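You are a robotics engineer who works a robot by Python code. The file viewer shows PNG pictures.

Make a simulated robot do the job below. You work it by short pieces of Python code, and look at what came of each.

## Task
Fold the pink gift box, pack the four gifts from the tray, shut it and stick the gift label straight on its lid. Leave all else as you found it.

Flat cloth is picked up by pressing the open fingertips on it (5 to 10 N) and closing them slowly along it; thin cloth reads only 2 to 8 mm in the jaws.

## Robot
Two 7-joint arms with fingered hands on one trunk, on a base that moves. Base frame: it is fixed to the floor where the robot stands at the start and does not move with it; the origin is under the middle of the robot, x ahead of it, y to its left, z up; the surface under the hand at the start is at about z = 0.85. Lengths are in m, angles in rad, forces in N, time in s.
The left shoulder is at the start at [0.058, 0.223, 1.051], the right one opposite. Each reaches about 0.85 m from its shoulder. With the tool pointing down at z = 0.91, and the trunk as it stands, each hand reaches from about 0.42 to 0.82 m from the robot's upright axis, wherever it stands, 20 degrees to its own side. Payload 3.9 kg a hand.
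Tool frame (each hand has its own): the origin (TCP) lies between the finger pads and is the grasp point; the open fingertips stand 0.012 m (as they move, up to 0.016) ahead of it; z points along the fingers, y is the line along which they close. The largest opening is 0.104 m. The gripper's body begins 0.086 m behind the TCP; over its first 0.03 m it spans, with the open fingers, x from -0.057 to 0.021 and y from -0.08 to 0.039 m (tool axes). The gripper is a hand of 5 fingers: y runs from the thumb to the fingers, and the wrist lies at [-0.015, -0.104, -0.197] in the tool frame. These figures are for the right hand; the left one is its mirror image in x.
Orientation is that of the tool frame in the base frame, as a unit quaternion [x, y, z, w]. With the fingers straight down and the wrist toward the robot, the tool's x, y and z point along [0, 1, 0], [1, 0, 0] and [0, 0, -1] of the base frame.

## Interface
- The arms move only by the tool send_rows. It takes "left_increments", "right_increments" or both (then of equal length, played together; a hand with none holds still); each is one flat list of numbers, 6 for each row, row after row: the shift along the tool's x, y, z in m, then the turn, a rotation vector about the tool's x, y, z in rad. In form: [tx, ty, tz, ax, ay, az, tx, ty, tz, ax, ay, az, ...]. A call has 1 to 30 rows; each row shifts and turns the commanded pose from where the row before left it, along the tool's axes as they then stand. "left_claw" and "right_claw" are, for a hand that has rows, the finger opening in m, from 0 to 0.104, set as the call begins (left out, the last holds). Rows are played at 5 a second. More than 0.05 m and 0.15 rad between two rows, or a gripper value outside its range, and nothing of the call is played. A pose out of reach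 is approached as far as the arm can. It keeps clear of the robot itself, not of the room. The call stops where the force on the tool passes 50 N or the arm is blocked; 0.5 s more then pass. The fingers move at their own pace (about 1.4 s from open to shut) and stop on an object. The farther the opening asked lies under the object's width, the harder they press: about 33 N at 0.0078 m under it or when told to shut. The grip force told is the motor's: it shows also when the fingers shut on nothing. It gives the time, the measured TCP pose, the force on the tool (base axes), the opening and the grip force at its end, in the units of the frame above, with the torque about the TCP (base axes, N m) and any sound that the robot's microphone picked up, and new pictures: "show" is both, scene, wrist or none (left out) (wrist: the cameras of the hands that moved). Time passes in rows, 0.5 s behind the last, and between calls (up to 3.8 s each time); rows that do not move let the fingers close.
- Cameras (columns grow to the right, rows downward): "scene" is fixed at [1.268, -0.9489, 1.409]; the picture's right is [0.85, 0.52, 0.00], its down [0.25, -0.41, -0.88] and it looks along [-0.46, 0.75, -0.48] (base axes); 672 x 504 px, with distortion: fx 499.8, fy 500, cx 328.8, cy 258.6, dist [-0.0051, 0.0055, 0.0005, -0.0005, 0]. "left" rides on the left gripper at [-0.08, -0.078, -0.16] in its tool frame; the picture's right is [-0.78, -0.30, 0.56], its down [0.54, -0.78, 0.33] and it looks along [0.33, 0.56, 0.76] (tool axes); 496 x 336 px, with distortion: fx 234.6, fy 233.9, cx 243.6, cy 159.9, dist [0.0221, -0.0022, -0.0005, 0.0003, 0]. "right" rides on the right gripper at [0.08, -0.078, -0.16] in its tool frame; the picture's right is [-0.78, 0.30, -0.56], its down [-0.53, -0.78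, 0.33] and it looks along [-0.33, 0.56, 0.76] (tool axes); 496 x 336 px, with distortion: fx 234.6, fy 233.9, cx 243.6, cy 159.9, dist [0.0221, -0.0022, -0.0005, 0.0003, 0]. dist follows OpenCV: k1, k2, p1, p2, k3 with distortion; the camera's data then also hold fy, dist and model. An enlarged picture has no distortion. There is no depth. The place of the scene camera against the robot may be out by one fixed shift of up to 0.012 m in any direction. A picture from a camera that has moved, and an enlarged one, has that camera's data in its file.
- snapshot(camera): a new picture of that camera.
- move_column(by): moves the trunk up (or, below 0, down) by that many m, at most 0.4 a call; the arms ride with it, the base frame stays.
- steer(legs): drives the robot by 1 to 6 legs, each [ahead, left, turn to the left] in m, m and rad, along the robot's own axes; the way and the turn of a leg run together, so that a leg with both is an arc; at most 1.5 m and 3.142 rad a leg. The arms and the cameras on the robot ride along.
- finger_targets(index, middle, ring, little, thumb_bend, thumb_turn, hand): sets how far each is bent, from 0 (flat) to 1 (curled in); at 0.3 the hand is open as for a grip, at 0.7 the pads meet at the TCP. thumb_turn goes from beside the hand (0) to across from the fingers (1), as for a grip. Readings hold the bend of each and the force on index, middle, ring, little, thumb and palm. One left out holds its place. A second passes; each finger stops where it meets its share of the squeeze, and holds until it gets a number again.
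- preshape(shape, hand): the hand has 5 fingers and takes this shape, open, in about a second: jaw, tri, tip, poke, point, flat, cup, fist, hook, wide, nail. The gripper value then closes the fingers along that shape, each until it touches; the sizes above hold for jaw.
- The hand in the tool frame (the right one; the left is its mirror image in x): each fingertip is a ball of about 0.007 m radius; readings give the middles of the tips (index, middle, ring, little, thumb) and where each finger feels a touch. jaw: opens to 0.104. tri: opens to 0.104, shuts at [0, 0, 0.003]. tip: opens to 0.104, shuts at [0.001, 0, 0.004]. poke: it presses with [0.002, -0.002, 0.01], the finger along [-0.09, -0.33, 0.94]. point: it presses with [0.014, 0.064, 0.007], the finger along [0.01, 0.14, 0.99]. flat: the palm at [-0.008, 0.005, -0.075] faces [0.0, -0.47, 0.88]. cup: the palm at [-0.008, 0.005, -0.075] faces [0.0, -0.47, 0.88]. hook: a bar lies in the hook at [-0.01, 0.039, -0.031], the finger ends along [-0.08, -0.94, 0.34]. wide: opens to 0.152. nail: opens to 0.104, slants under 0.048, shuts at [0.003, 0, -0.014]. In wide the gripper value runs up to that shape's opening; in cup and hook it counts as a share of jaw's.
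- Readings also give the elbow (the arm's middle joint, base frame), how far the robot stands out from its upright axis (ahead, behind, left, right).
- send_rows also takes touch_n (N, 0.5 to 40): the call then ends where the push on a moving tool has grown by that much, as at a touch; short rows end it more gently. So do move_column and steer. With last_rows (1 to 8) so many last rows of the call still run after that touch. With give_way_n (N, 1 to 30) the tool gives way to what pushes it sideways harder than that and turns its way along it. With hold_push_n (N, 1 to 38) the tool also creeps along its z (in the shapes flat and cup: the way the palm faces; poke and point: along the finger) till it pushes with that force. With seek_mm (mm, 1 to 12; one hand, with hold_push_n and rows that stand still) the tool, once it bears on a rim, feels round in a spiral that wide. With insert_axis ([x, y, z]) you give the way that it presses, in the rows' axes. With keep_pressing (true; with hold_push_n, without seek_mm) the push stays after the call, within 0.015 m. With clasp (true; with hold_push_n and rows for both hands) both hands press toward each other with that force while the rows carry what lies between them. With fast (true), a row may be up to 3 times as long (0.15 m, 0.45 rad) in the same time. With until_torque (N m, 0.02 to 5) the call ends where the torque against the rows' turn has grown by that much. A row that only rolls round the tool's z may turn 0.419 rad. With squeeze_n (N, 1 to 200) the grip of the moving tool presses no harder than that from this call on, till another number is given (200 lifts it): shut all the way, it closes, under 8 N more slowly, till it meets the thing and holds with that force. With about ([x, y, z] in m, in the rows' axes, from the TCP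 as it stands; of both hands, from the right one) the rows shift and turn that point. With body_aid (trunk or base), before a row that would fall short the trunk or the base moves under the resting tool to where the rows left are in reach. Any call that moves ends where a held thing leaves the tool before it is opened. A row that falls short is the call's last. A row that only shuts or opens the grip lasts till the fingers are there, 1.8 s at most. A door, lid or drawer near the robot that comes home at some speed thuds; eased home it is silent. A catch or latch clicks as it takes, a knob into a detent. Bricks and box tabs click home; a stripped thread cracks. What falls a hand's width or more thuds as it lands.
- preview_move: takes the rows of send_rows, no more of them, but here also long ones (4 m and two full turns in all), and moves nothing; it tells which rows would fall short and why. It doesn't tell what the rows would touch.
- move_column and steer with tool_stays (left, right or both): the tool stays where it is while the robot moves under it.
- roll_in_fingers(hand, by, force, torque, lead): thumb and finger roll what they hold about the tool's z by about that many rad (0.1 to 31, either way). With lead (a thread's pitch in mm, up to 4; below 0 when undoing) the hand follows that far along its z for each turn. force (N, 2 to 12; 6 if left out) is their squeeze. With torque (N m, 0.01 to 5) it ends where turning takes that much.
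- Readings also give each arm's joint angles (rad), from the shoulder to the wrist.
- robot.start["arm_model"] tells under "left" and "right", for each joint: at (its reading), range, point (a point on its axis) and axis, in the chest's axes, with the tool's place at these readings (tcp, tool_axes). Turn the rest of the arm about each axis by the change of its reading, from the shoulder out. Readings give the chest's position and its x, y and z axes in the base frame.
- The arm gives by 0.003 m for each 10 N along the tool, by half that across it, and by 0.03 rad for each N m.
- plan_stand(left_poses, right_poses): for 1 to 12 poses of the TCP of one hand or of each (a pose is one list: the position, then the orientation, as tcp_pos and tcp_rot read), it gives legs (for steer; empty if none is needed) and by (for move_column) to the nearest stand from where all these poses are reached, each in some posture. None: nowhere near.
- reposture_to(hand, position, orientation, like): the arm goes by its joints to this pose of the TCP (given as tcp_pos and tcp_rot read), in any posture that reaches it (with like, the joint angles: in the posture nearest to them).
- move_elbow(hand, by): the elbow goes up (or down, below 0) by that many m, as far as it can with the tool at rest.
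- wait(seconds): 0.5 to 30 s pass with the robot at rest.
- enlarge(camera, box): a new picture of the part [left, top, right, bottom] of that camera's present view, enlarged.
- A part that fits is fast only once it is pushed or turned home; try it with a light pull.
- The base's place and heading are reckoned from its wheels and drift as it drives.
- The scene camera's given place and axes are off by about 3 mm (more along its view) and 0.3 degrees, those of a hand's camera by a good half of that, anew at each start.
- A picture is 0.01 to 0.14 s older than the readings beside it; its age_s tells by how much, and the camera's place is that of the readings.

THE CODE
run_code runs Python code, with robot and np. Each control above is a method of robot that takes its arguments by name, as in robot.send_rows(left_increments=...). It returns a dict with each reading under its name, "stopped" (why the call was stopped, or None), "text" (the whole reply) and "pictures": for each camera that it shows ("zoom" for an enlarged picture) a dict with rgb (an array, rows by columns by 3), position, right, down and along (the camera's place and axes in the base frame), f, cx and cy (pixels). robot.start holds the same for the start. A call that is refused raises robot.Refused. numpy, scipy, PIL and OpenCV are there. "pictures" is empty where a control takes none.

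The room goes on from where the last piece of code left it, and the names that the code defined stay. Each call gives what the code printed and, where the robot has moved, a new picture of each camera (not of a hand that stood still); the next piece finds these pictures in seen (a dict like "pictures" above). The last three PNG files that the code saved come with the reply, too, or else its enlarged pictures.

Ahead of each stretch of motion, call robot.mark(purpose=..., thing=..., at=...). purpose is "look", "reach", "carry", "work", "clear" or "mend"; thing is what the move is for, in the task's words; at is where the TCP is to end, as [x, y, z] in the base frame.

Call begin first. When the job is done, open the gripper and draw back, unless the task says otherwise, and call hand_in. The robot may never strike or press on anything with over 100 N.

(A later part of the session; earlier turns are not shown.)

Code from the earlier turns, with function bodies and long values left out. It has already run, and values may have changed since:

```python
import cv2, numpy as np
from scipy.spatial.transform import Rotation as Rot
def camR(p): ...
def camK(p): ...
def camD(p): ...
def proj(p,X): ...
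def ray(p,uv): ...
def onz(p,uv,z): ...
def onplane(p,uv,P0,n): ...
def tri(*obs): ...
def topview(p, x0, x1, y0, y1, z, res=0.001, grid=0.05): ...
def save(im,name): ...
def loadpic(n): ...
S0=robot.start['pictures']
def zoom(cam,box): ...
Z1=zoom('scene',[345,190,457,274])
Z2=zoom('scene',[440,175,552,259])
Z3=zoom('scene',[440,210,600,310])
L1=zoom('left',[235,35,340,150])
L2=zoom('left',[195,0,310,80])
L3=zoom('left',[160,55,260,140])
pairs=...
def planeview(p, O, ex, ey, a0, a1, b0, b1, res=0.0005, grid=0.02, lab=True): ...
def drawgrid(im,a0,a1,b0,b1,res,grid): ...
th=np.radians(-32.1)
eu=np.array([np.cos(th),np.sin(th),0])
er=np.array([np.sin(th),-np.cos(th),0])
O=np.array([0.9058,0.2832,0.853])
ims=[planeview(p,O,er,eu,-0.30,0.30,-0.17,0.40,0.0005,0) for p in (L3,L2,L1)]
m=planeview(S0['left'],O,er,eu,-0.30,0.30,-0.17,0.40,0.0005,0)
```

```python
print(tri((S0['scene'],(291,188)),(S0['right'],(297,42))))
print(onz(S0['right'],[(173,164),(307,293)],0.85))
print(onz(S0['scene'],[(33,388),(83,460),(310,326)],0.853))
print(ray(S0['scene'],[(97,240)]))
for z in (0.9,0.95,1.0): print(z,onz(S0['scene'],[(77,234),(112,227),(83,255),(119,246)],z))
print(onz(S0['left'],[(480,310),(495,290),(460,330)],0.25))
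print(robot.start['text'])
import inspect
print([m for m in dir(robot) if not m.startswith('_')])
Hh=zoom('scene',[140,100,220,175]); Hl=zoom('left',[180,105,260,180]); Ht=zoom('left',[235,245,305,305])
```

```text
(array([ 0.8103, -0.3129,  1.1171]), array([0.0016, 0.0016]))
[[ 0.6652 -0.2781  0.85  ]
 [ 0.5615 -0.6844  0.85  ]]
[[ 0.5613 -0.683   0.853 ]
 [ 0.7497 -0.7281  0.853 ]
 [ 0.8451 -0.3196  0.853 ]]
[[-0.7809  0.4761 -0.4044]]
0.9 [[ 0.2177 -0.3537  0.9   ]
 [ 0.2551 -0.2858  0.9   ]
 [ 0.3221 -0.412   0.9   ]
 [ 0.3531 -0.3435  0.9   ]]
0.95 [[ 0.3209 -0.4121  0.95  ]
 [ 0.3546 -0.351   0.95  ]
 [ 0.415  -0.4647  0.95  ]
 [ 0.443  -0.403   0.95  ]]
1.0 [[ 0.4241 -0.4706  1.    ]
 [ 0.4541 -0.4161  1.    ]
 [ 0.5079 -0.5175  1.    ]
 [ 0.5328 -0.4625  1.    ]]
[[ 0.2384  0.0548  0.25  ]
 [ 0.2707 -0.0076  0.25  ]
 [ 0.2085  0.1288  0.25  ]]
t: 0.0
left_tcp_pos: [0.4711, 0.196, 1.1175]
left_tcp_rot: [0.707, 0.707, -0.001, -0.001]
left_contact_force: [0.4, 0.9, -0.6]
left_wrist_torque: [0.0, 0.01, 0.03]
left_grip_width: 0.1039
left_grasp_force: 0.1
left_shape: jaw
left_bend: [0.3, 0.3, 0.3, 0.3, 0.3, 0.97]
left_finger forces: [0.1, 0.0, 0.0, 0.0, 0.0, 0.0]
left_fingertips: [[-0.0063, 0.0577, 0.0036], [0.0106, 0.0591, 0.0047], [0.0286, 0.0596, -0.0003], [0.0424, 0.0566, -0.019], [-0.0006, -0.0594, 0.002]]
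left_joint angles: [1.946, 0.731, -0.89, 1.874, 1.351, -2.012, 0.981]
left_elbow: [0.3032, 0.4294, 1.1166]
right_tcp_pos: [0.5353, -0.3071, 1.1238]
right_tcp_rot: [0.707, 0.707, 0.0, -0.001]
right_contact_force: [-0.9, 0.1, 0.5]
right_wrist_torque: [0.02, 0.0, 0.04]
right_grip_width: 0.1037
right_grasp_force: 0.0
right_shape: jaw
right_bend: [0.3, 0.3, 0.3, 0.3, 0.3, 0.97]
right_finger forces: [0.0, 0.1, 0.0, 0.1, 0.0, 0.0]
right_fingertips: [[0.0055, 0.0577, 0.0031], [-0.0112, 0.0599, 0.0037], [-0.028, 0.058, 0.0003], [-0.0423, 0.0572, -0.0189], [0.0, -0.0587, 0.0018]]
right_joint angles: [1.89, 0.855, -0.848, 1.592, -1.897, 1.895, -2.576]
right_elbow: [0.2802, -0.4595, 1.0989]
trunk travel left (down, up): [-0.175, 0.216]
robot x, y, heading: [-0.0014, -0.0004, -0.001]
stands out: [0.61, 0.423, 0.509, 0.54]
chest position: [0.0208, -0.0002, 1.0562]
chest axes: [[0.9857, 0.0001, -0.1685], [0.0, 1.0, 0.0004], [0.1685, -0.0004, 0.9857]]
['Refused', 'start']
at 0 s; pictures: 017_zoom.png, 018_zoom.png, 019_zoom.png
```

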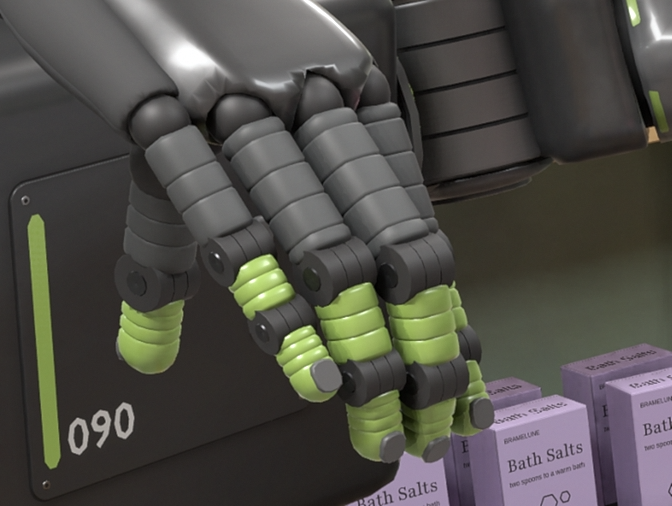

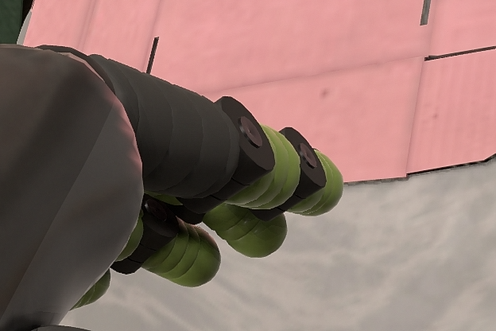

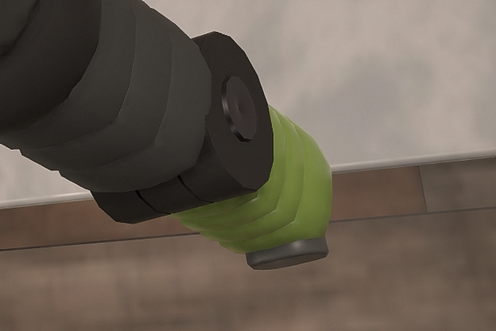

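```python
from scipy.optimize import least_squares, minimize
ST=dict(robot.start)
AM=robot.start['arm_model']
def pose(h,s=None):
    s=s or ST
    return np.array(s[h+'_tcp_pos'],float), Rot.from_quat(s[h+'_tcp_rot']).as_matrix()
def chest(s=None):
    s=s or ST
    return np.array(s['chest position'],float), np.array(s['chest axes'],float).T
def fk(h,q,ch=None):
    m=AM[h]; R=np.eye(3); t=np.zeros(3); pts=[]
    for i in range(7):
        a=np.array(m['axis'][i]); a=a/np.linalg.norm(a); p=np.array(m['point'][i])
        pts.append(R@p+t)
        Ri=Rot.from_rotvec(a*(q[i]-m['at'][i])).as_matrix(); ti=p-Ri@p
        t=R@ti+t; R=R@Ri
    P=R@np.array(m['tcp'])+t; A=R@np.array(m['tool_axes']).T
    cp,cR=ch or chest()
    return cR@P+cp, cR@A, np.array(pts)@cR.T+cp
def ik(h,P,R,q0=None,ch=None,w=0.002):
    q0=np.array(ST[h+'_joint angles'] if q0 is None else q0,float)
    rg=np.array(AM[h]['range']); q0=np.clip(q0,rg[:,0]+1e-3,rg[:,1]-1e-3)
    mid=rg.mean(1); half=(rg[:,1]-rg[:,0])/2
    def f(q):
        p,A,_=fk(h,q,ch)
        return np.r_[p-P,0.2*Rot.from_matrix(A@R.T).as_rotvec(),w*(q-q0),0.004*((q-mid)/half)**6]
    r=least_squares(f,q0,bounds=(rg[:,0],rg[:,1]),max_nfev=60)
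    p,A,pts=fk(h,r.x,ch)
    return r.x,np.linalg.norm(p-P),np.linalg.norm(Rot.from_matrix(A@R.T).as_rotvec()),pts
for h in ('left','right'):
    print(fk(h,ST[h+'_joint angles'])[0],pose(h)[0])
CAMT={}
for h in ('left','right'):
    p,R=pose(h); c=S0[h]
    CAMT[h]=(R.T@(c['position']-p), camR(c)@R)
    print(CAMT[h])
def vcam(h,P,R):
    c={k:v for k,v in S0[h].items() if k!='rgb'}
    c['position']=P+R@CAMT[h][0]; A=CAMT[h][1]@R.T
    c['right'],c['down'],c['along']=A; return c
mask=np.ones((336,496),np.uint8)
cv2.fillPoly(mask,[np.array([(245,138),(300,113),(340,112),(496,215),(496,336),(370,336),(330,245),(250,275),(205,297),(200,275),(245,235),(265,200),(300,178),(262,163)])],0)
mask[:2]=0;mask[-2:]=0;mask[:,:2]=0;mask[:,-2:]=0
from scipy import ndimage as ndi
sd=ndi.distance_transform_edt(mask)-ndi.distance_transform_edt(1-mask)
B0=np.array([0.6652,-0.2781,0.85]);Bx=np.array([0.5615,-0.6844,0.85])-B0;By=np.array([0.8103,-0.3129,1.1171])-B0
bp=np.array([B0+Bx*i+By*j for i in np.linspace(0.02,0.98,6) for j in np.linspace(0.02,0.98,5)])
lp=np.array([[0.32,-0.41,0.95],[0.355,-0.35,0.95],[0.415,-0.465,0.95],[0.443,-0.40,0.95]])
p0,R0=pose('right')
def vis(c,pts):
    uv=proj(c,pts); uc=np.clip(uv,[0,0],[495,335])
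    return ndi.map_coordinates(sd,[uc[:,1],uc[:,0]],order=1)-np.linalg.norm(uv-uc,axis=1)
def cost(x,pts):
    c=vcam('right',p0+x[:3],Rot.from_rotvec(x[3:]).as_matrix()@R0)
    return np.sum(np.minimum(vis(c,pts)-4,0)**2)*1e-3+np.sum(x[:3]**2)*25+np.sum(x[3:]**2)
rng=np.random.default_rng(0)
for pts in (bp,np.r_[bp,lp]):
    rs=[minimize(cost,rng.normal(size=6)*[.03,.03,.03,.4,.4,.4],args=(pts,),method='Powell') for i in range(14)]
    rs.sort(key=lambda r:r.fun)
    for r in rs[:4]:
        x=r.x;R=Rot.from_rotvec(x[3:]).as_matrix()@R0
        print(round(r.fun,3),x,vis(vcam('right',p0+x[:3],R),pts).min().round(1),ik('right',p0+x[:3],R)[:3])
```

```text
[0.4683 0.1972 1.1199] [0.4711 0.196  1.1175]
[ 0.5323 -0.3061  1.1257] [ 0.5353 -0.3071  1.1238]
(array([-0.0787, -0.0807, -0.1622]), array([[-0.7758, -0.2954,  0.5576],
       [ 0.5348, -0.7768,  0.3326],
       [ 0.3348,  0.5563,  0.7606]]))
(array([ 0.0803, -0.0794, -0.1598]), array([[-0.7754,  0.2966, -0.5574],
       [-0.5352, -0.7771,  0.331 ],
       [-0.335 ,  0.555 ,  0.7614]]))
0.523 [-0.022  -0.0173  0.0647 -0.529  -0.2292 -0.2311] 1.0 (array([ 2.5558,  0.8286, -1.7002,  1.7801, -2.0022,  1.8177, -2.3982]), np.float64(3.875123324369065e-05), np.float64(0.0003148741151126172))
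0.571 [ 0.0026 -0.0177  0.0859 -0.5595 -0.1073 -0.2046] 1.0 (array([ 2.5725,  0.6989, -1.7524,  1.5203, -1.9294,  1.8061, -2.5621]), np.float64(3.632562336557339e-05), np.float64(0.00030883443820828516))
0.578 [-0.0051 -0.0409  0.0594 -0.6152 -0.1691 -0.1668] 1.0 (array([ 2.5211,  0.8306, -1.7167,  1.7072, -2.0378,  1.7855, -2.563 ]), np.float64(3.144892564925286e-05), np.float64(0.00026766112286020414))
0.58 [-0.0105 -0.0343  0.075  -0.5934 -0.1251 -0.1527] 1.0 (array([ 2.5641,  0.7897, -1.7276,  1.6345, -1.9614,  1.802 , -2.6016]), np.float64(3.714461950918077e-05), np.float64(0.00030256162959316625))
0.847 [-0.062   0.0018  0.0993 -0.6593 -0.0243 -0.1329] -2.3 (array([ 2.7436,  0.6785, -1.845 ,  1.6466, -1.7595,  1.9056, -2.5845]), np.float64(7.312135937613186e-05), np.float64(0.0004334788873059516))
0.849 [-0.0677  0.0012  0.1059 -0.6425 -0.046  -0.1282] 1.0 (array([ 2.7517,  0.6966, -1.8181,  1.6579, -1.76  ,  1.911 , -2.5859]), np.float64(7.622015774699e-05), np.float64(0.0004491566117376888))
0.862 [-0.0729 -0.0008  0.1125 -0.6119 -0.0606 -0.1296] 1.0 (array([ 2.7583,  0.715 , -1.7916,  1.6562, -1.7531,  1.9166, -2.5856]), np.float64(7.940213900338341e-05), np.float64(0.0004675262413296151))
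0.872 [-0.0524  0.0181  0.1149 -0.6434 -0.004  -0.0372] -2.5 (array([ 2.7252,  0.6292, -1.8009,  1.5412, -1.7204,  1.8858, -2.6936]), np.float64(6.907817354532047e-05), np.float64(0.00046878096330011895))
at 0 s; pictures: none, as the robot has not moved
```

```python
from scipy.interpolate import CubicSpline, PchipInterpolator
CMD={h:pose(h) for h in ('left','right')}
LOG=[]
def upd(r):
    for k,v in r.items():
        if k not in('pictures',): ST[k]=v
    LOG.append({k:v for k,v in r.items() if k!='pictures'})
    return r
def sync(*hs):
    for h in hs or ('left','right'): CMD[h]=pose(h)
def rows_from(start,poses):
    P,R=start; out=[]
    for P2,R2 in poses:
        out+=list(R.T@(P2-P))+list(Rot.from_matrix(R.T@R2).as_rotvec()); P,R=P2,R2
    return [float(round(x,6)) for x in out]
def slerp(R0,R1,t): return R0@Rot.from_rotvec(Rot.from_matrix(R0.T@R1).as_rotvec()*t).as_matrix()
def seglen(a,b,v,w): return max(np.linalg.norm(a[0]-b[0])/v,np.linalg.norm(Rot.from_matrix(a[1].T@b[1]).as_rotvec())/w,1e-6)
def path(start,wps,v=0.035,w=0.11,n=None,ease=True,smooth=True):
    W=[start]+list(wps)
    L=np.r_[0,np.cumsum([seglen(W[i],W[i+1],v,w) for i in range(len(W)-1)])]
    Ps=np.array([p for p,_ in W]); 
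    f=PchipInterpolator(L,Ps) if smooth and len(W)>2 else (lambda s:np.array([np.interp(s,L,Ps[:,k]) for k in range(3)]))
    def make(n):
        t=np.arange(1,n+1)/n
        if ease and n>2:
            k=min(0.5,1.5/n); vm=1/(1-k)
            t=np.where(t<k,vm*t*t/(2*k),np.where(t>1-k,1-vm*(1-t)**2/(2*k),vm*(t-k/2)))
        out=[]
        for s in t*L[-1]:
            i=min(max(np.searchsorted(L,s)-1,0),len(W)-2)
            out.append((np.array(f(s)),slerp(W[i][1],W[i+1][1],(s-L[i])/(L[i+1]-L[i]))))
        return out
    if n: return make(n)
    n=max(1,int(np.ceil(L[-1]+(1.5 if ease and L[-1]>1.5 else 0))))
    while True:
        o=make(n); r=np.array(rows_from(start,o)).reshape(-1,6)
        if np.linalg.norm(r[:,:3],axis=1).max()<0.049 and np.linalg.norm(r[:,3:],axis=1).max()<0.148: return o
        n+=1
def brief(r=None,hs=('left','right')):
    r=r or ST
    print('t',r['t'],'stopped:',r.get('stopped'))
    for h in hs:
        p,R=pose(h,r); e=p-CMD[h][0]
        print(' ',h,p,'err',(e*1000).round(1),'rot',round(float(np.linalg.norm(Rot.from_matrix(R@CMD[h][1].T).as_rotvec())),3),'F',r[h+'_contact_force'],'T',r[h+'_wrist_torque'],'w',r[h+'_grip_width'],'ff',r[h+'_finger forces'],'q',r[h+'_joint angles'])
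    known=('t:','left_','right_','trunk','robot x','stands','chest')
    ex=[l for l in r.get('text','').split('\n') if l and not l.startswith(known)]
    if ex: print('  text:',ex)
def play(left=None,right=None,quiet=False,**kw):
    P={h:p for h,p in (('left',left),('right',right)) if p is not None}
    n=max(len(p) for p in P.values())
    for h in P: P[h]=list(P[h])+[P[h][-1]]*(n-len(P[h]))
    nch=int(np.ceil(n/30)); sz=int(np.ceil(n/nch))
    for i in range(0,n,sz):
        a={h+'_increments':rows_from(CMD[h],P[h][i:i+sz]) for h in P}
        r=upd(robot.send_rows(**a,**kw))
        if r['stopped'] or kw.get('hold_push_n') or kw.get('give_way_n'):
            sync(*P.keys())
            if r['stopped']: break
        else:
            for h in P: CMD[h]=P[h][min(i+sz,n)-1]
    if not quiet: brief(r,list(P.keys()))
    return r
def go(left=None,right=None,v=0.035,w=0.11,**kw):
    W={h:p for h,p in (('left',left),('right',right)) if p is not None}
    n=max(len(path(CMD[h],W[h],v,w)) for h in W)
    return play(**{h:path(CMD[h],W[h],v,w,n=n) for h in W},**kw)
def prev(left=None,right=None,start=None):
    W={h:p for h,p in (('left',left),('right',right)) if p is not None}
    n=max(len(p) for p in W.values())
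    a={h+'_increments':rows_from(CMD[h],list(W[h])+[W[h][-1]]*(n-len(W[h]))) for h in W}
    try:
        r=robot.preview_move(**a); print('preview:',r['text'][:900]); return r
    except robot.Refused as e: print('refused',e)
def mark(purpose,thing,at): robot.mark(purpose=purpose,thing=thing,at=[float(round(x,3)) for x in at])
tg=(p0+np.array([-0.065,0.0,0.103]),Rot.from_rotvec([-0.65,-0.04,-0.13]).as_matrix()@R0)
prev(right=path(CMD['right'],[tg]))
mark('look','folding instructions and gift label',tg[0])
r=go(right=[tg])
```

```text
preview: every row is in reach
right fingertips at the last pose, as now bent (base frame): [[0.526, -0.31, 1.227], [0.525, -0.324, 1.237], [0.523, -0.335, 1.25], [0.519, -0.335, 1.274], [0.409, -0.302, 1.222]]
t 2.6 stopped: None
  right [ 0.4687 -0.3073  1.2291] err [-1.6 -0.2  2.3] rot 0.004 F [-0.5, -0.3, 0.6] T [-0.03, -0.04, -0.02] w 0.1037 ff [0.1, 0.1, 0.0, 0.1, 0.0, 0.0] q [2.63, 0.71, -1.655, 1.663, -1.857, 2.012, -2.608]
  text: ["right joints allow a turn about the tool's z of: [1.222, -0.349]"]
at 3 s; pictures: scene, right
```

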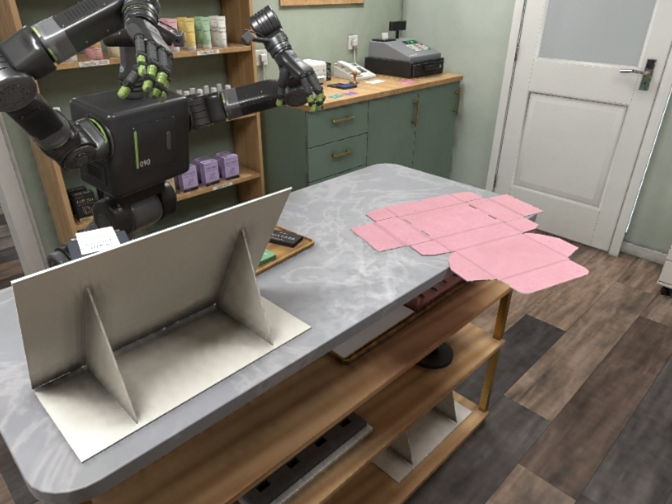

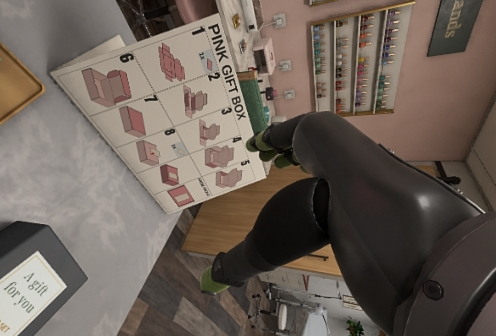

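```python
ex=Bx/np.linalg.norm(Bx); ey=By-ex*(By@ex); ey/=np.linalg.norm(ey)
LOOK=seen['right']
zs=[]
for bx in [(45,10,275,220)]+[(x,y,x+84,y+57) for y in (10,60,110,160) for x in (45,120,195)]:
    zs.append(zoom('right',list(bx)))
m=None
for z in zs:
    im=planeview(z,B0,ex,ey,-0.01,0.43,-0.01,0.32,0.00025,0)
    if m is None: m=im
    k=cv2.erode((im.sum(2)>0).astype(np.uint8),np.ones((9,9)))>0
    m[k]=im[k]
save(m,'a.png')
LZ=zoom('right',[0,215,100,336]); save(LZ['rgb'],'b.png')
```

```text
at 3 s; pictures: a.png, b.png
```

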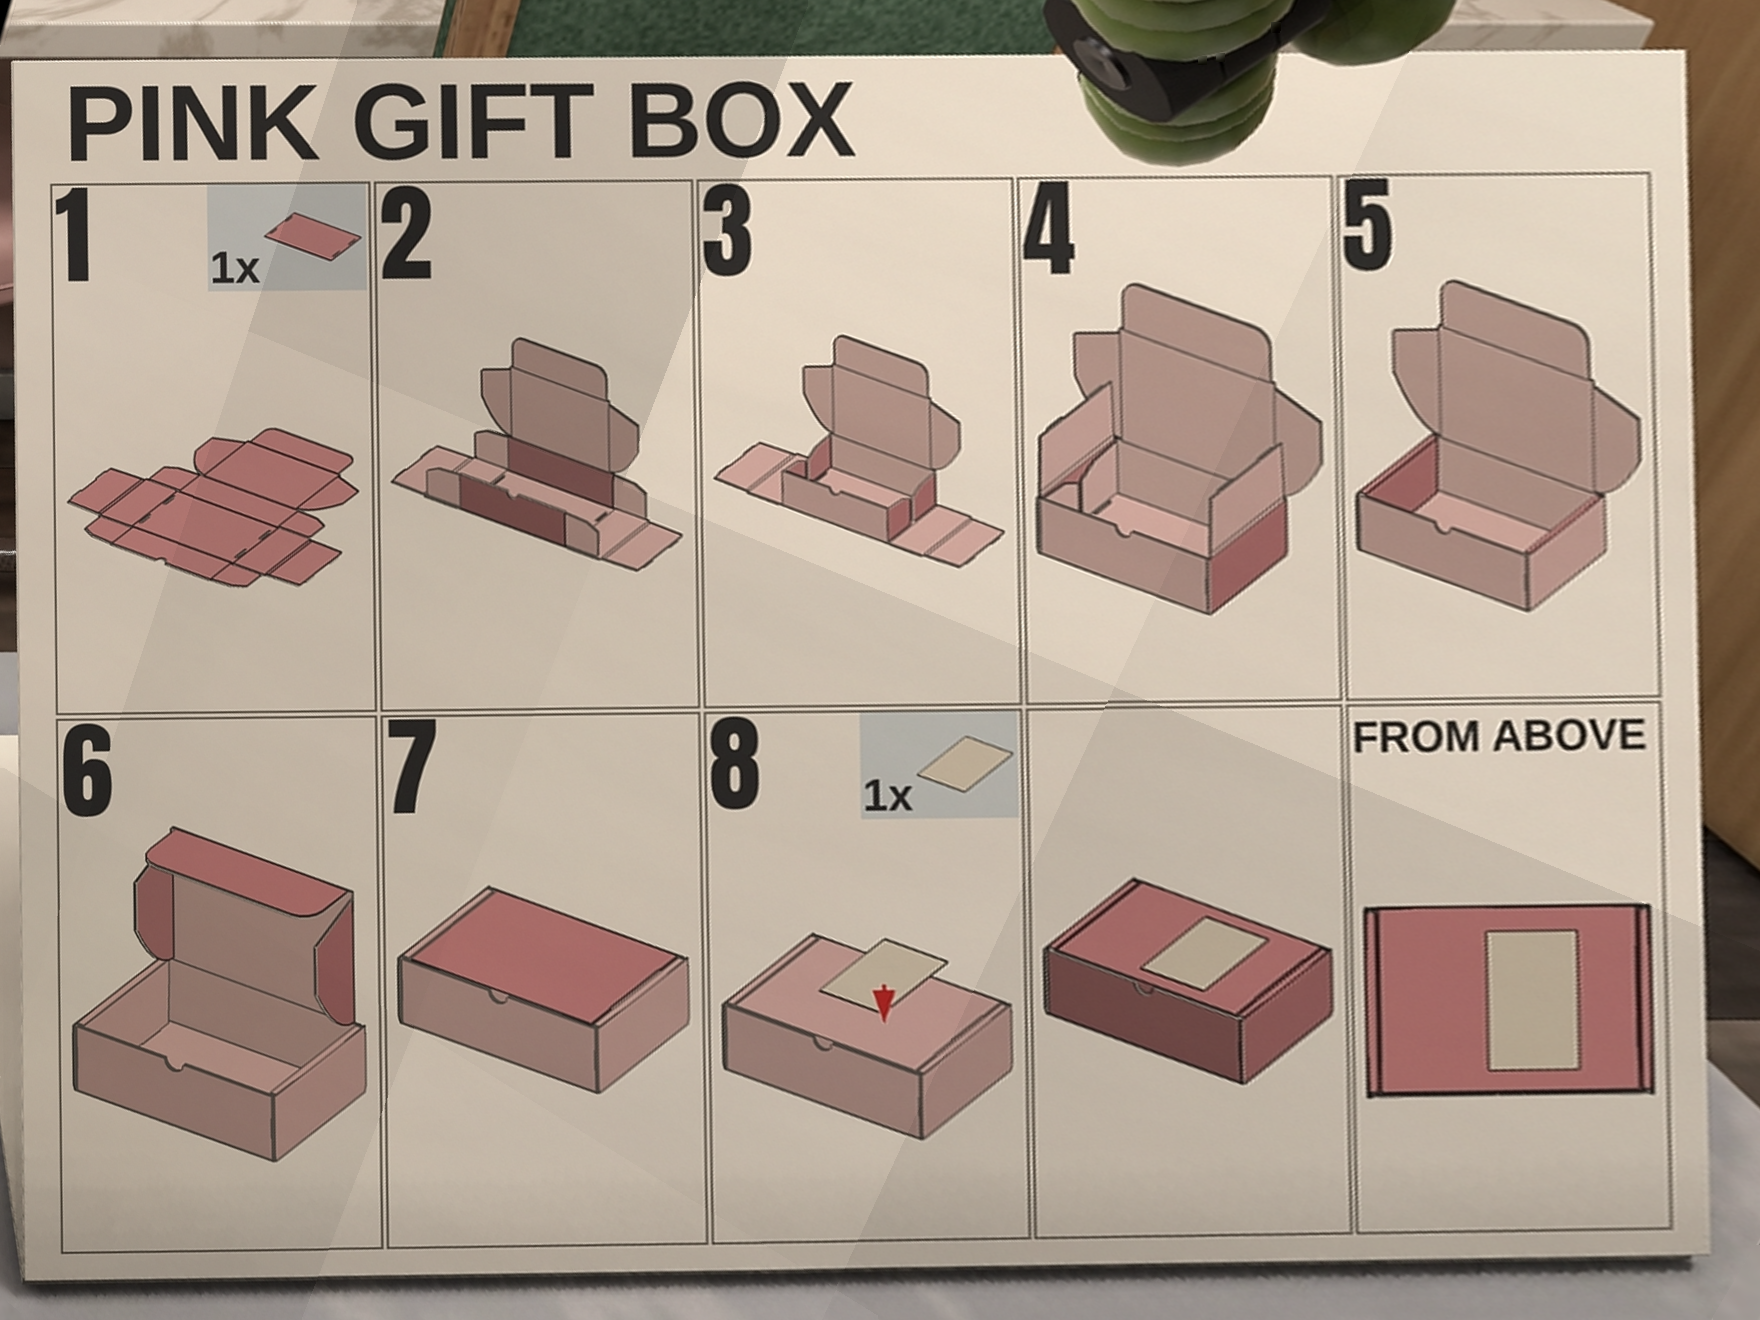

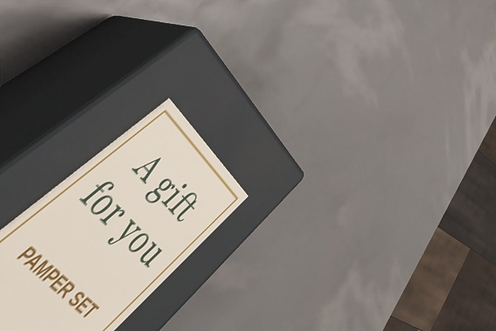

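```python
BOARD=m.copy()
def Rz(a): return Rot.from_euler('z',a,degrees=True).as_matrix()
def Ry(a): return Rot.from_euler('y',a,degrees=True).as_matrix()
def Rx(a): return Rot.from_euler('x',a,degrees=True).as_matrix()
RD=np.array([[0,1,0],[1,0,0],[0,0,-1.]]).T
def H(yaw,pitch=0,roll=0): return Rz(yaw)@Ry(-pitch)@Rx(roll)@RD
# counter edges
e1=onz(S0['left'],[(180,287),(250,282),(350,273),(490,262)],0.85); print(e1, np.degrees(np.arctan(np.polyfit(e1[:,1],e1[:,0],1)[0])))
e2=onz(S0['scene'],[(130,474),(300,368),(440,278)],0.85); print(e2)
print('cabinet',onz(S0['scene'],[(305,113),(463,77)],0.9))
# reach study in robot-centred coordinates (robot as it stands now)
import itertools
def best_ik(h,P,R,seeds=None,ch=None):
    best=None
    for q0 in seeds or [robot.start[h+'_joint angles']]:
        q,ep,er_,pts=ik(h,np.array(P,float),R,q0,ch)
        q,ep,er_,pts=ik(h,np.array(P,float),R,q,ch)
        if best is None or ep+0.2*er_<best[1]+0.2*best[2]: best=(q,ep,er_,pts)
    return best
for h,s in (('right',1),('left',-1)):
  for P in [(0.45,-0.08,0.87),(0.55,-0.1,0.87),(0.55,-0.25,0.87),(0.7,-0.12,0.87),(0.78,-0.12,0.87)]:
    out=[]
    for yaw,pitch in [(0,-15),(0,0),(0,25),(30,25),(60,0),(60,25),(90,0),(90,25),(110,25)]:
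        q,ep,er_,pts=best_ik(h,(P[0],P[1]*s,P[2]),H(yaw*s,pitch))
        out.append('%d/%d:%s'%(yaw,pitch,'ok' if ep<0.002 and er_<0.02 else 'X%.0f'%(ep*1000+er_*200)))
    print(h,P,out)
```

```text
[[0.5074 0.57   0.85  ]
 [0.4553 0.3853 0.85  ]
 [0.4084 0.2064 0.85  ]
 [0.3669 0.0496 0.85  ]] 15.072445716664774
[[ 0.8189 -0.709   0.85  ]
 [ 0.8927 -0.4231  0.85  ]
 [ 0.9894 -0.0223  0.85  ]]
cabinet [[-0.0302  0.9805  0.9   ]
 [ 0.259   2.3691  0.9   ]]
right (0.45, -0.08, 0.87) ['0/-15:ok', '0/0:ok', '0/25:ok', '30/25:ok', '60/0:ok', '60/25:ok', '90/0:X89', '90/25:ok', '110/25:ok']
right (0.55, -0.1, 0.87) ['0/-15:ok', '0/0:ok', '0/25:ok', '30/25:ok', '60/0:X37', '60/25:ok', '90/0:X127', '90/25:ok', '110/25:ok']
right (0.55, -0.25, 0.87) ['0/-15:ok', '0/0:ok', '0/25:ok', '30/25:ok', '60/0:X90', '60/25:X22', '90/0:X181', '90/25:X17', '110/25:X15']
right (0.7, -0.12, 0.87) ['0/-15:ok', '0/0:ok', '0/25:ok', '30/25:ok', '60/0:X104', '60/25:ok', '90/0:X55', '90/25:X31', '110/25:X87']
right (0.78, -0.12, 0.87) ['0/-15:X47', '0/0:ok', '0/25:ok', '30/25:X10', '60/0:X143', '60/25:X20', '90/0:X113', '90/25:X106', '110/25:X162']
left (0.45, -0.08, 0.87) ['0/-15:ok', '0/0:ok', '0/25:ok', '30/25:ok', '60/0:ok', '60/25:ok', '90/0:ok', '90/25:ok', '110/25:ok']
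left (0.55, -0.1, 0.87) ['0/-15:ok', '0/0:ok', '0/25:ok', '30/25:ok', '60/0:ok', '60/25:ok', '90/0:ok', '90/25:ok', '110/25:ok']
left (0.55, -0.25, 0.87) ['0/-15:ok', '0/0:ok', '0/25:ok', '30/25:ok', '60/0:ok', '60/25:ok', '90/0:ok', '90/25:ok', '110/25:ok']
left (0.7, -0.12, 0.87) ['0/-15:ok', '0/0:ok', '0/25:ok', '30/25:ok', '60/0:ok', '60/25:ok', '90/0:X26', '90/25:X31', '110/25:X87']
left (0.78, -0.12, 0.87) ['0/-15:X47', '0/0:ok', '0/25:ok', '30/25:ok', '60/0:X51', '60/25:X20', '90/0:X101', '90/25:X106', '110/25:X162']
at 3 s; pictures: none, as the robot has not moved
```

```python
QA=np.array(robot.start['left_joint angles']); QB=np.array(robot.start['right_joint angles'])
def track(h,P,R,q0,P0,R0,ch=None,n=6):
    q=q0
    for t in np.linspace(0,1,n+1)[1:]:
        q,ep,er_,pts=ik(h,P0+(np.array(P)-P0)*t,slerp(R0,R,t),q,ch)
    return q,ep,er_,pts
for name,q0 in (('A',QA),('B',QB)):
  P0,R0_,_=fk('right',q0)
  for P,yaw,pitch,roll in [((0.45,-0.08,0.87),10,25,0),((0.8,-0.14,0.87),0,0,0),((0.6,-0.14,1.07),0,0,0),((0.55,-0.26,0.87),90,25,0),((0.55,-0.12,1.0),90,25,0),((0.55,-0.11,0.9),90,0,0),((0.55,-0.11,0.9),90,15,0),((0.55,-0.11,0.97),90,0,0),
       ((0.6,-0.5,0.88),0,0,0),((0.6,-0.5,0.88),-45,0,0),((0.6,-0.5,0.88),-90,0,0),((0.6,-0.5,0.88),45,0,0),((0.55,0,0.88),0,0,0),((0.55,0,0.88),90,0,0),((0.55,-0.2,0.96),0,80,0),((0.6,-0.12,0.92),0,0,50)]:
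    q,ep,er_,pts=track('right',P,H(yaw,pitch,roll),q0,P0,R0_)
    print(name,P,yaw,pitch,roll,q.round(2),round(ep*1000),round(er_,2),'elbow',pts[3].round(2))
```

```text
A (0.45, -0.08, 0.87) 10 25 0 [ 1.77  0.71 -1.82  2.47  0.33 -1.52  1.72] 0 0.0 elbow [ 0.32 -0.42  1.06]
A (0.8, -0.14, 0.87) 0 0 0 [ 1.75 -0.03 -1.46  0.16  1.32 -0.94  0.23] 6 0.03 elbow [ 0.38 -0.19  1.06]
A (0.6, -0.14, 1.07) 0 0 0 [ 2.25  0.57 -1.66  1.48  1.47 -1.4   0.92] 0 0.0 elbow [ 0.31 -0.38  1.19]
A (0.55, -0.26, 0.87) 90 25 0 [ 1.25  0.84 -0.81  1.13  2.18 -1.56 -1.35] 0 0.0 elbow [ 0.27 -0.46  0.96]
A (0.55, -0.12, 1.0) 90 25 0 [ 1.48  0.66 -0.83  1.33  2.1  -1.42 -0.9 ] 0 0.0 elbow [ 0.32 -0.41  1.  ]
A (0.55, -0.11, 0.9) 90 0 0 [ 1.63  0.62 -1.26  1.39  1.91 -1.36 -0.83] 0 0.0 elbow [ 0.33 -0.4   1.03]
A (0.55, -0.11, 0.9) 90 15 0 [ 1.43  0.67 -1.02  1.39  1.99 -1.32 -0.95] 0 0.0 elbow [ 0.31 -0.41  0.98]
A (0.55, -0.11, 0.97) 90 0 0 [ 1.78  0.6  -1.26  1.33  2.   -1.45 -0.79] 0 0.0 elbow [ 0.34 -0.39  1.07]
A (0.6, -0.5, 0.88) 0 0 0 [ 1.75  1.2  -1.51  1.29  1.49 -1.    0.1 ] 0 0.0 elbow [ 0.19 -0.52  1.05]
A (0.6, -0.5, 0.88) -45 0 0 [ 1.88  1.1  -1.7   1.4   1.05 -1.29  1.16] 0 0.0 elbow [ 0.22 -0.51  1.07]
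A (0.6, -0.5, 0.88) -90 0 0 [ 1.99  0.82 -1.97  1.11  1.2  -1.63  1.83] 0 0.0 elbow [ 0.29 -0.45  1.1 ]
A (0.6, -0.5, 0.88) 45 0 0 [ 1.65  0.99 -1.24  0.74  1.91 -1.38 -1.07] 0 0.0 elbow [ 0.25 -0.49  1.04]
A (0.55, 0, 0.88) 0 0 0 [ 1.96  0.32 -1.76  1.72  1.11 -1.33  1.5 ] 0 0.0 elbow [ 0.37 -0.31  1.12]
A (0.55, 0, 0.88) 90 0 0 [ 1.62  0.38 -1.29  1.32  1.8  -1.26 -0.69] 0 0.0 elbow [ 0.37 -0.33  1.02]
A (0.55, -0.2, 0.96) 0 80 0 [ 1.27  1.01 -1.63  2.2  -1.01 -1.39  1.91] 0 0.0 elbow [ 0.23 -0.49  0.96]
A (0.6, -0.12, 0.92) 0 0 50 [ 1.49  0.93 -1.29  1.71  1.49 -0.65  1.04] 0 0.0 elbow [ 0.26 -0.47  1.01]
B (0.45, -0.08, 0.87) 10 25 0 [ 1.9   0.68 -1.95  2.47 -2.79  1.48 -1.31] 0 0.0 elbow [ 0.32 -0.41  1.09]
B (0.8, -0.14, 0.87) 0 0 0 [ 1.76 -0.02 -1.61  0.17 -1.68  0.93 -2.9 ] 6 0.03 elbow [ 0.38 -0.19  1.06]
B (0.6, -0.14, 1.07) 0 0 0 [ 2.25  0.56 -1.66  1.47 -1.67  1.4  -2.22] 0 0.0 elbow [ 0.31 -0.38  1.19]
B (0.55, -0.26, 0.87) 90 25 0 [ 2.08  0.74 -2.57  1.06 -2.86 -1.37 -2.  ] 6 0.06 elbow [ 0.3  -0.43  1.12]
B (0.55, -0.12, 1.0) 90 25 0 [ 2.41  0.57 -2.52  1.33 -2.84 -1.11 -1.69] 0 0.0 elbow [ 0.29 -0.39  1.21]
B (0.55, -0.11, 0.9) 90 0 0 [ 2.49  0.51 -2.57  1.98 -1.69  0.11 -3.  ] 40 0.49 elbow [ 0.28 -0.37  1.24]
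B (0.55, -0.11, 0.9) 90 15 0 [ 2.28  0.5  -2.57  1.38 -2.86 -0.95 -1.8 ] 5 0.06 elbow [ 0.32 -0.37  1.19]
B (0.55, -0.11, 0.97) 90 0 0 [ 2.61  0.57 -2.48  2.02 -1.58  0.23 -3.  ] 47 0.57 elbow [ 0.25 -0.39  1.26]
B (0.6, -0.5, 0.88) 0 0 0 [ 1.94  1.2  -1.79  1.31 -1.58  0.93 -3.  ] 1 0.02 elbow [ 0.19 -0.52  1.08]
B (0.6, -0.5, 0.88) -45 0 0 [ 1.9   1.1  -1.73  1.4  -2.08  1.28 -1.98] 0 0.0 elbow [ 0.22 -0.51  1.08]
B (0.6, -0.5, 0.88) -90 0 0 [ 1.99  0.82 -1.97  1.11 -1.94  1.63 -1.31] 0 0.0 elbow [ 0.29 -0.45  1.1 ]
B (0.6, -0.5, 0.88) 45 0 0 [ 2.46  1.16 -2.57  1.63 -1.77  0.5  -3.  ] 45 0.56 elbow [ 0.17 -0.52  1.13]
B (0.55, 0, 0.88) 0 0 0 [ 1.96  0.31 -1.77  1.72 -2.03  1.33 -1.64] 0 0.0 elbow [ 0.37 -0.3   1.12]
B (0.55, 0, 0.88) 90 0 0 [ 2.3   0.36 -2.3   1.83 -1.57  0.25 -3.  ] 32 0.4 elbow [ 0.33 -0.32  1.21]
B (0.55, -0.2, 0.96) 0 80 0 [ 0.21  0.31  0.    2.18 -2.86  0.18 -3.  ] 18 0.22 elbow [ 0.09 -0.32  0.74]
B (0.6, -0.12, 0.92) 0 0 50 [ 1.47  0.92 -1.25  1.71 -1.66  0.66 -2.1 ] 0 0.0 elbow [ 0.26 -0.47  1.  ]
at 3 s; pictures: none, as the robot has not moved
```

```python
TH=-14.4
Nn=np.array([np.cos(np.radians(TH)),np.sin(np.radians(TH)),0]); Tt=np.array([-Nn[1],Nn[0],0]); Zz=np.array([0,0,1.])
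def C(n,t,z): return Nn*n+Tt*t+Zz*z
def toC(P): P=np.array(P); return np.stack([P@Nn,P@Tt,P@Zz],-1)
def leg_to(n,t,head):
    x,y,h=ST['robot x, y, heading']; g=C(n,t,0)
    d=Rz(-np.degrees(h))@(g-np.array([x,y,0])); th=np.radians(head)-h
    if abs(th)<1e-4: return [float(d[0]),float(d[1]),float(th)]
    V=np.array([[np.sin(th),-(1-np.cos(th))],[1-np.cos(th),np.sin(th)]])/th
    s=np.linalg.solve(V,d[:2]); return [float(s[0]),float(s[1]),float(th)]
lg=leg_to(0.02,0.49,TH); print(lg)
mark('reach','pink gift box',C(0.55,0.31,1.23))
r=upd(robot.steer(legs=[lg])); sync(); brief(r)
print(r['robot x, y, heading'], toC(np.r_[r['robot x, y, heading'][:2],0]), r['stands out'])
```

```text
[0.08256770936510574, 0.4855097576709756, -0.25032741228718347]
t 6.1 stopped: None
  left [0.6477 0.5456 1.1195] err [0. 0. 0.] rot 0.0 F [0.4, 0.2, 0.0] T [-0.02, 0.01, 0.02] w 0.1039 ff [0.0, 0.1, 0.1, 0.0, 0.0, 0.0] q [1.951, 0.738, -0.908, 1.874, 1.356, -2.0, 0.983]
  right [0.5234 0.0575 1.2287] err [0. 0. 0.] rot 0.0 F [-0.8, 1.6, 1.1] T [0.04, -0.03, 0.01] w 0.1037 ff [0.0, 0.1, 0.1, 0.0, 0.0, 0.0] q [2.63, 0.71, -1.653, 1.663, -1.857, 2.014, -2.608]
[0.142, 0.4642, -0.242] [0.0221 0.4849 0.    ] [0.547, 0.423, 0.511, 0.49]
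at 6 s; pictures: scene, right, left
```

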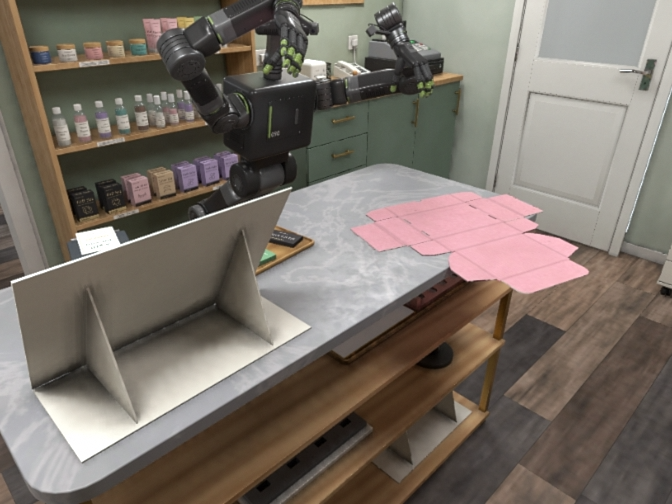

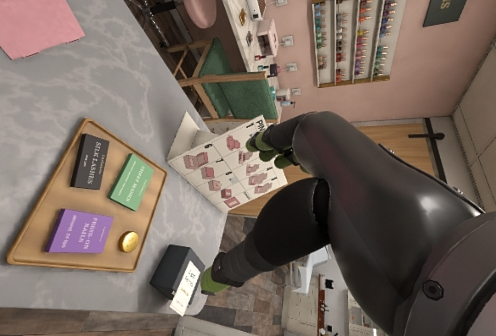

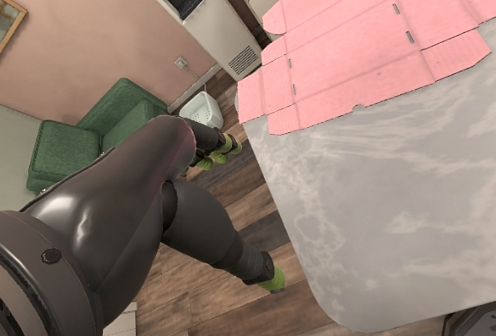

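```python
S1=dict(seen)
T1=zoom('right',[0,110,180,280]); D1=zoom('right',[140,235,230,320]); LB=zoom('left',[230,0,496,150])
save(T1['rgb'],'a.png'); save(D1['rgb'],'b.png')
save(planeview(LB,O,er,eu,-0.30,0.30,-0.17,0.20,0.0005,0.02),'c.png')
print(toC(onz(S1['left'],[(245,135),(280,220),(305,275),(400,322),(480,305)],0.85)))
```

```text
[[0.7855 0.771  0.85  ]
 [0.5552 0.7705 0.85  ]
 [0.4525 0.7664 0.85  ]
 [0.3609 0.6683 0.85  ]
 [0.3563 0.5786 0.85  ]]
at 6 s; pictures: a.png, b.png, c.png
```

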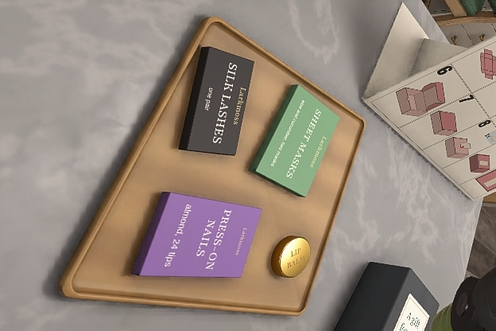

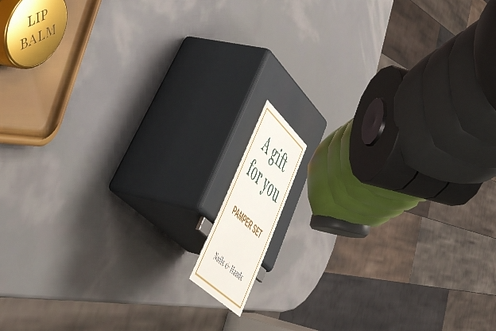

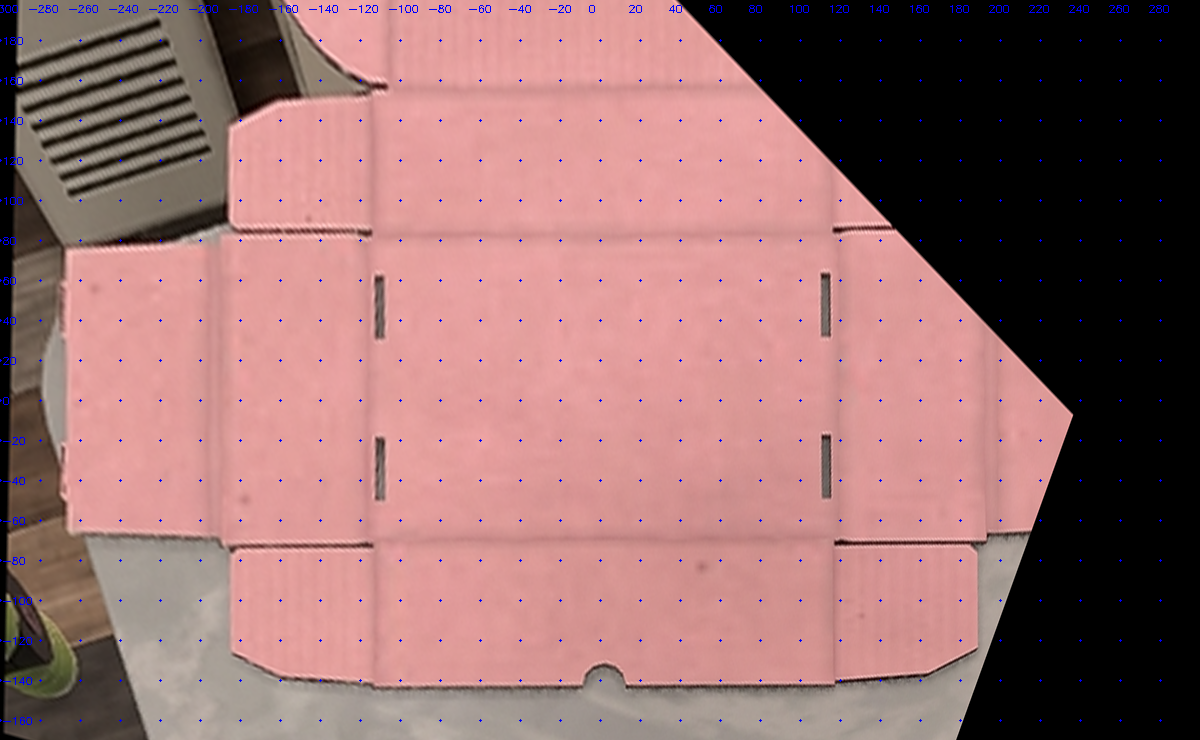

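```python
BX={'O':O+eu*0.0065+er*0.0015,'th':-32.0}
BX['O'][2]=0.85
def B(a,b,h=0):
    t=np.radians(BX['th']); u=np.array([np.cos(t),np.sin(t),0]); r=np.array([np.sin(t),-np.cos(t),0])
    return BX['O']+r*a/1000+u*b/1000+Zz*h/1000
def toB(P):
    t=np.radians(BX['th']); u=np.array([np.cos(t),np.sin(t),0]); r=np.array([np.sin(t),-np.cos(t),0])
    D=np.array(P)-BX['O']; return np.stack([D@r,D@u,D@Zz],-1)*1000
def HB(yaw,pitch=0,roll=0): return H(BX['th']+yaw,pitch,roll)
def quat(R): return [float(x) for x in Rot.from_matrix(R).as_quat()]
Pp=B(55,-55,14); Rp=HB(15); Ph=Pp+Zz*0.16-Nn*0.07
print(toC(Pp),toC(Ph))
q,ep,er_,pts=best_ik('right',Ph,Rp,[np.array([2.0,0.5,-1.5,1.3,1.4,-1.3,0.8])]); print(q,ep,er_,pts[3])
print(best_ik('right',Pp,Rp,[q])[:3])
mark('reach','pink gift box',Pp)
r=upd(robot.reposture_to(hand='right',position=[float(x) for x in Ph],orientation=quat(Rp),like=[float(x) for x in q])); sync('right'); brief(r,['right']); print(Ph)
```

```text
[0.7436 0.4604 0.864 ] [0.6736 0.4604 1.024 ]
[ 2.0971  0.2245 -1.6178  1.1684  1.3369 -1.3895  1.02  ] 1.4371992101187499e-06 2.2209981404512074e-05 [0.4263 0.1131 1.1651]
(array([ 1.7877,  0.1114, -1.649 ,  0.8818,  1.1475, -1.1273,  0.9444]), np.float64(2.440531040898127e-06), np.float64(1.6317934207741378e-05))
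t 11.8 stopped: None
  right [0.7676 0.2797 1.0243] err [0. 0. 0.] rot 0.0 F [0.5, 0.3, -0.4] T [0.03, -0.02, -0.02] w 0.1035 ff [0.1, 0.1, 0.0, 0.1, 0.0, 0.1] q [2.135, 0.225, -1.66, 1.182, 1.377, -1.372, 1.03]
[0.7669 0.2784 1.024 ]
at 12 s; pictures: scene, right
```

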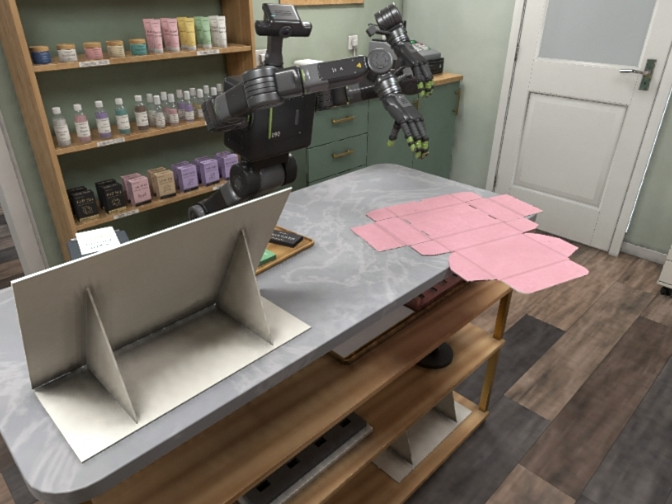

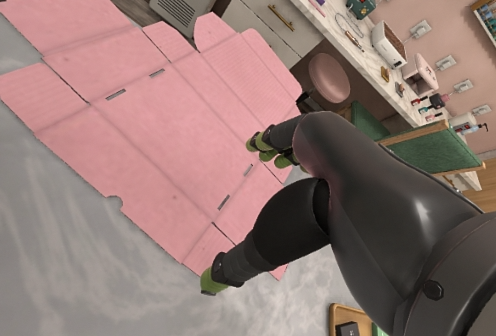

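```python
def bview(p,a0=-300,a1=300,b0=-180,b1=200,h=3,res=0.0005,grid=0.02):
    return planeview(p,B(0,0,h),B(1000,0)-B(0,0),B(0,1000)-B(0,0),a0/1000,a1/1000,b0/1000,b1/1000,res,grid)
R1=seen['right']; save(bview(R1,b1=400,res=0.0006),'a.png')
go(right=[(Pp+Zz*0.05-Nn*0.008,Rp),(Pp+Zz*0.010,Rp)],quiet=True)
r=play(right=path(CMD['right'],[(Pp-Zz*0.008,Rp)],v=0.003,ease=False),touch_n=4)
print(toB(pose('right')[0]), r['right_fingertips'])
```

```text
t 15.3 stopped: stopped in row 6 (right hand): the force on the tool changed by as much as was asked; the commanded pose now lies on the row's line, as far along as the tool got
  right [0.8345 0.2589 0.8653] err [0. 0. 0.] rot 0.0 F [-0.7, -0.9, 0.7] T [-0.03, -0.06, 0.01] w 0.1036 ff [0.0, 1.1, 0.0, 0.1, 0.0, 0.0] q [1.84, 0.12, -1.742, 0.92, 1.21, -1.1, 0.991]
  text: ["right joints allow a turn about the tool's z of: [0.698, -1.047]", "stopped in row 6 (right hand): the force on the tool changed by as much as was asked; the commanded pose now lies on the row's line, as far along as the tool got"]
[ 56.8795 -54.0862  15.3   ] [[0.0055, 0.0577, 0.0031], [-0.0112, 0.0599, 0.0037], [-0.028, 0.058, 0.0003], [-0.0423, 0.0572, -0.0189], [0.0, -0.0587, 0.0018]]
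at 15 s; pictures: scene, right, a.png
```

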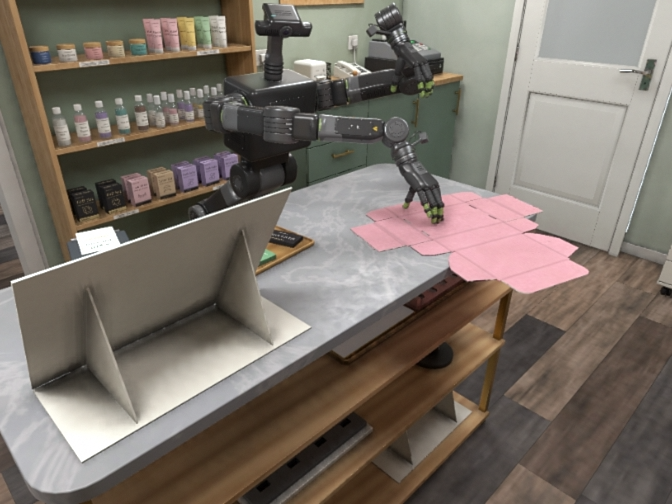

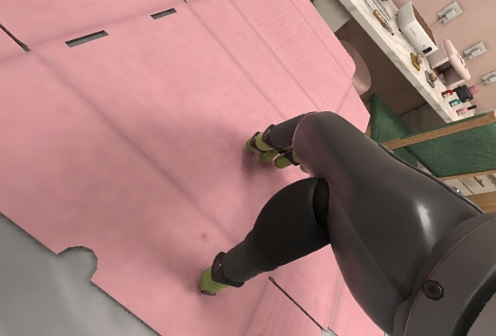

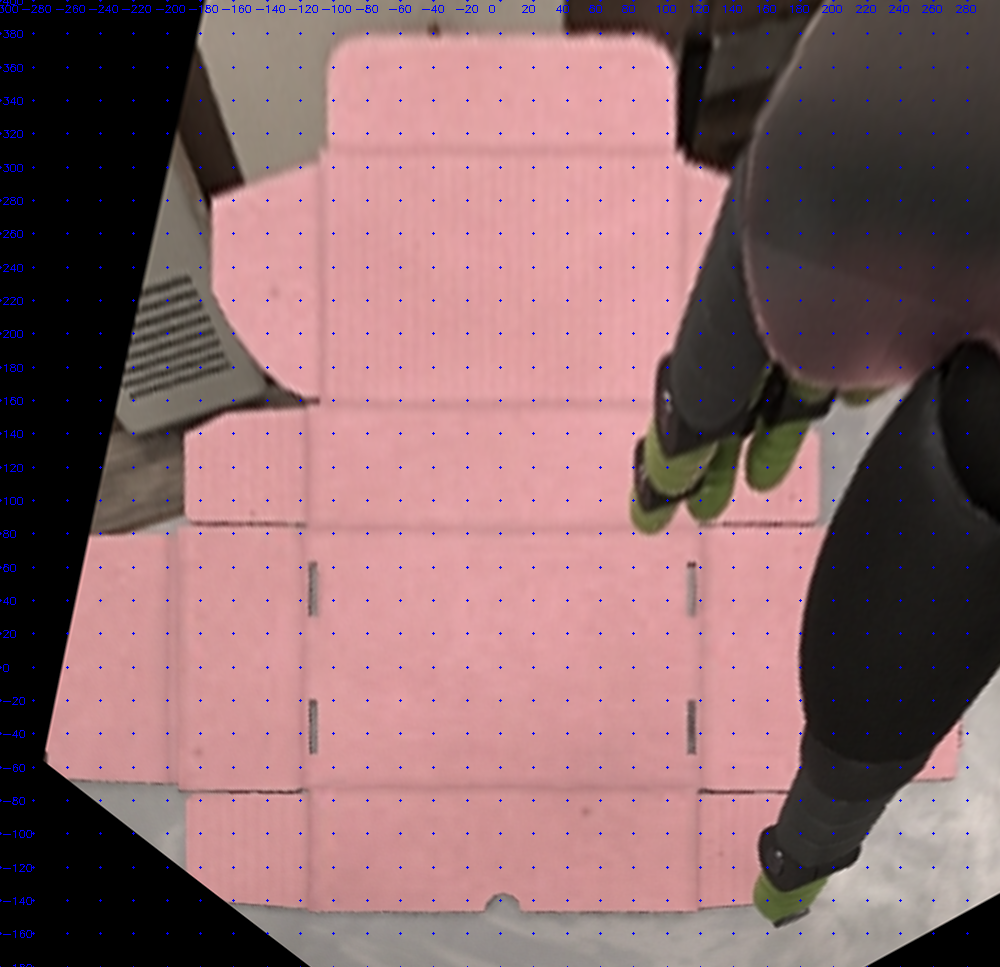

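```python
Pc,Rc=pose('right'); loc=toB(Pc)
BX0=dict(BX)
BX={'O':C(0.63,0.50,0.85),'th':TH}
tg=(B(*loc),HB(15,1.0))
mark('carry','pink gift box',tg[0])
r=play(right=[(Pc,H(BX0['th']+15,1.0))]*3+path((Pc,H(BX0['th']+15,1.0)),[tg],v=0.018,w=0.05),hold_push_n=9)
save(bview(seen['right']),'a.png'); save(bview(seen['scene'],b1=400,res=0.0008),'b.png')
```

```text
t 18.6 stopped: None
  right [0.6706 0.2852 0.8622] err [0. 0. 0.] rot 0.0 F [3.7, -2.0, 10.4] T [-0.13, -0.67, -0.05] w 0.104 ff [0.0, 10.6, 0.0, 0.0, 0.0, 0.0] q [1.869, 0.546, -1.714, 1.847, 1.023, -1.152, 1.204]
  text: ["right joints allow a turn about the tool's z of: [2.618, -2.793]"]
at 19 s; pictures: scene, right, a.png, b.png
```

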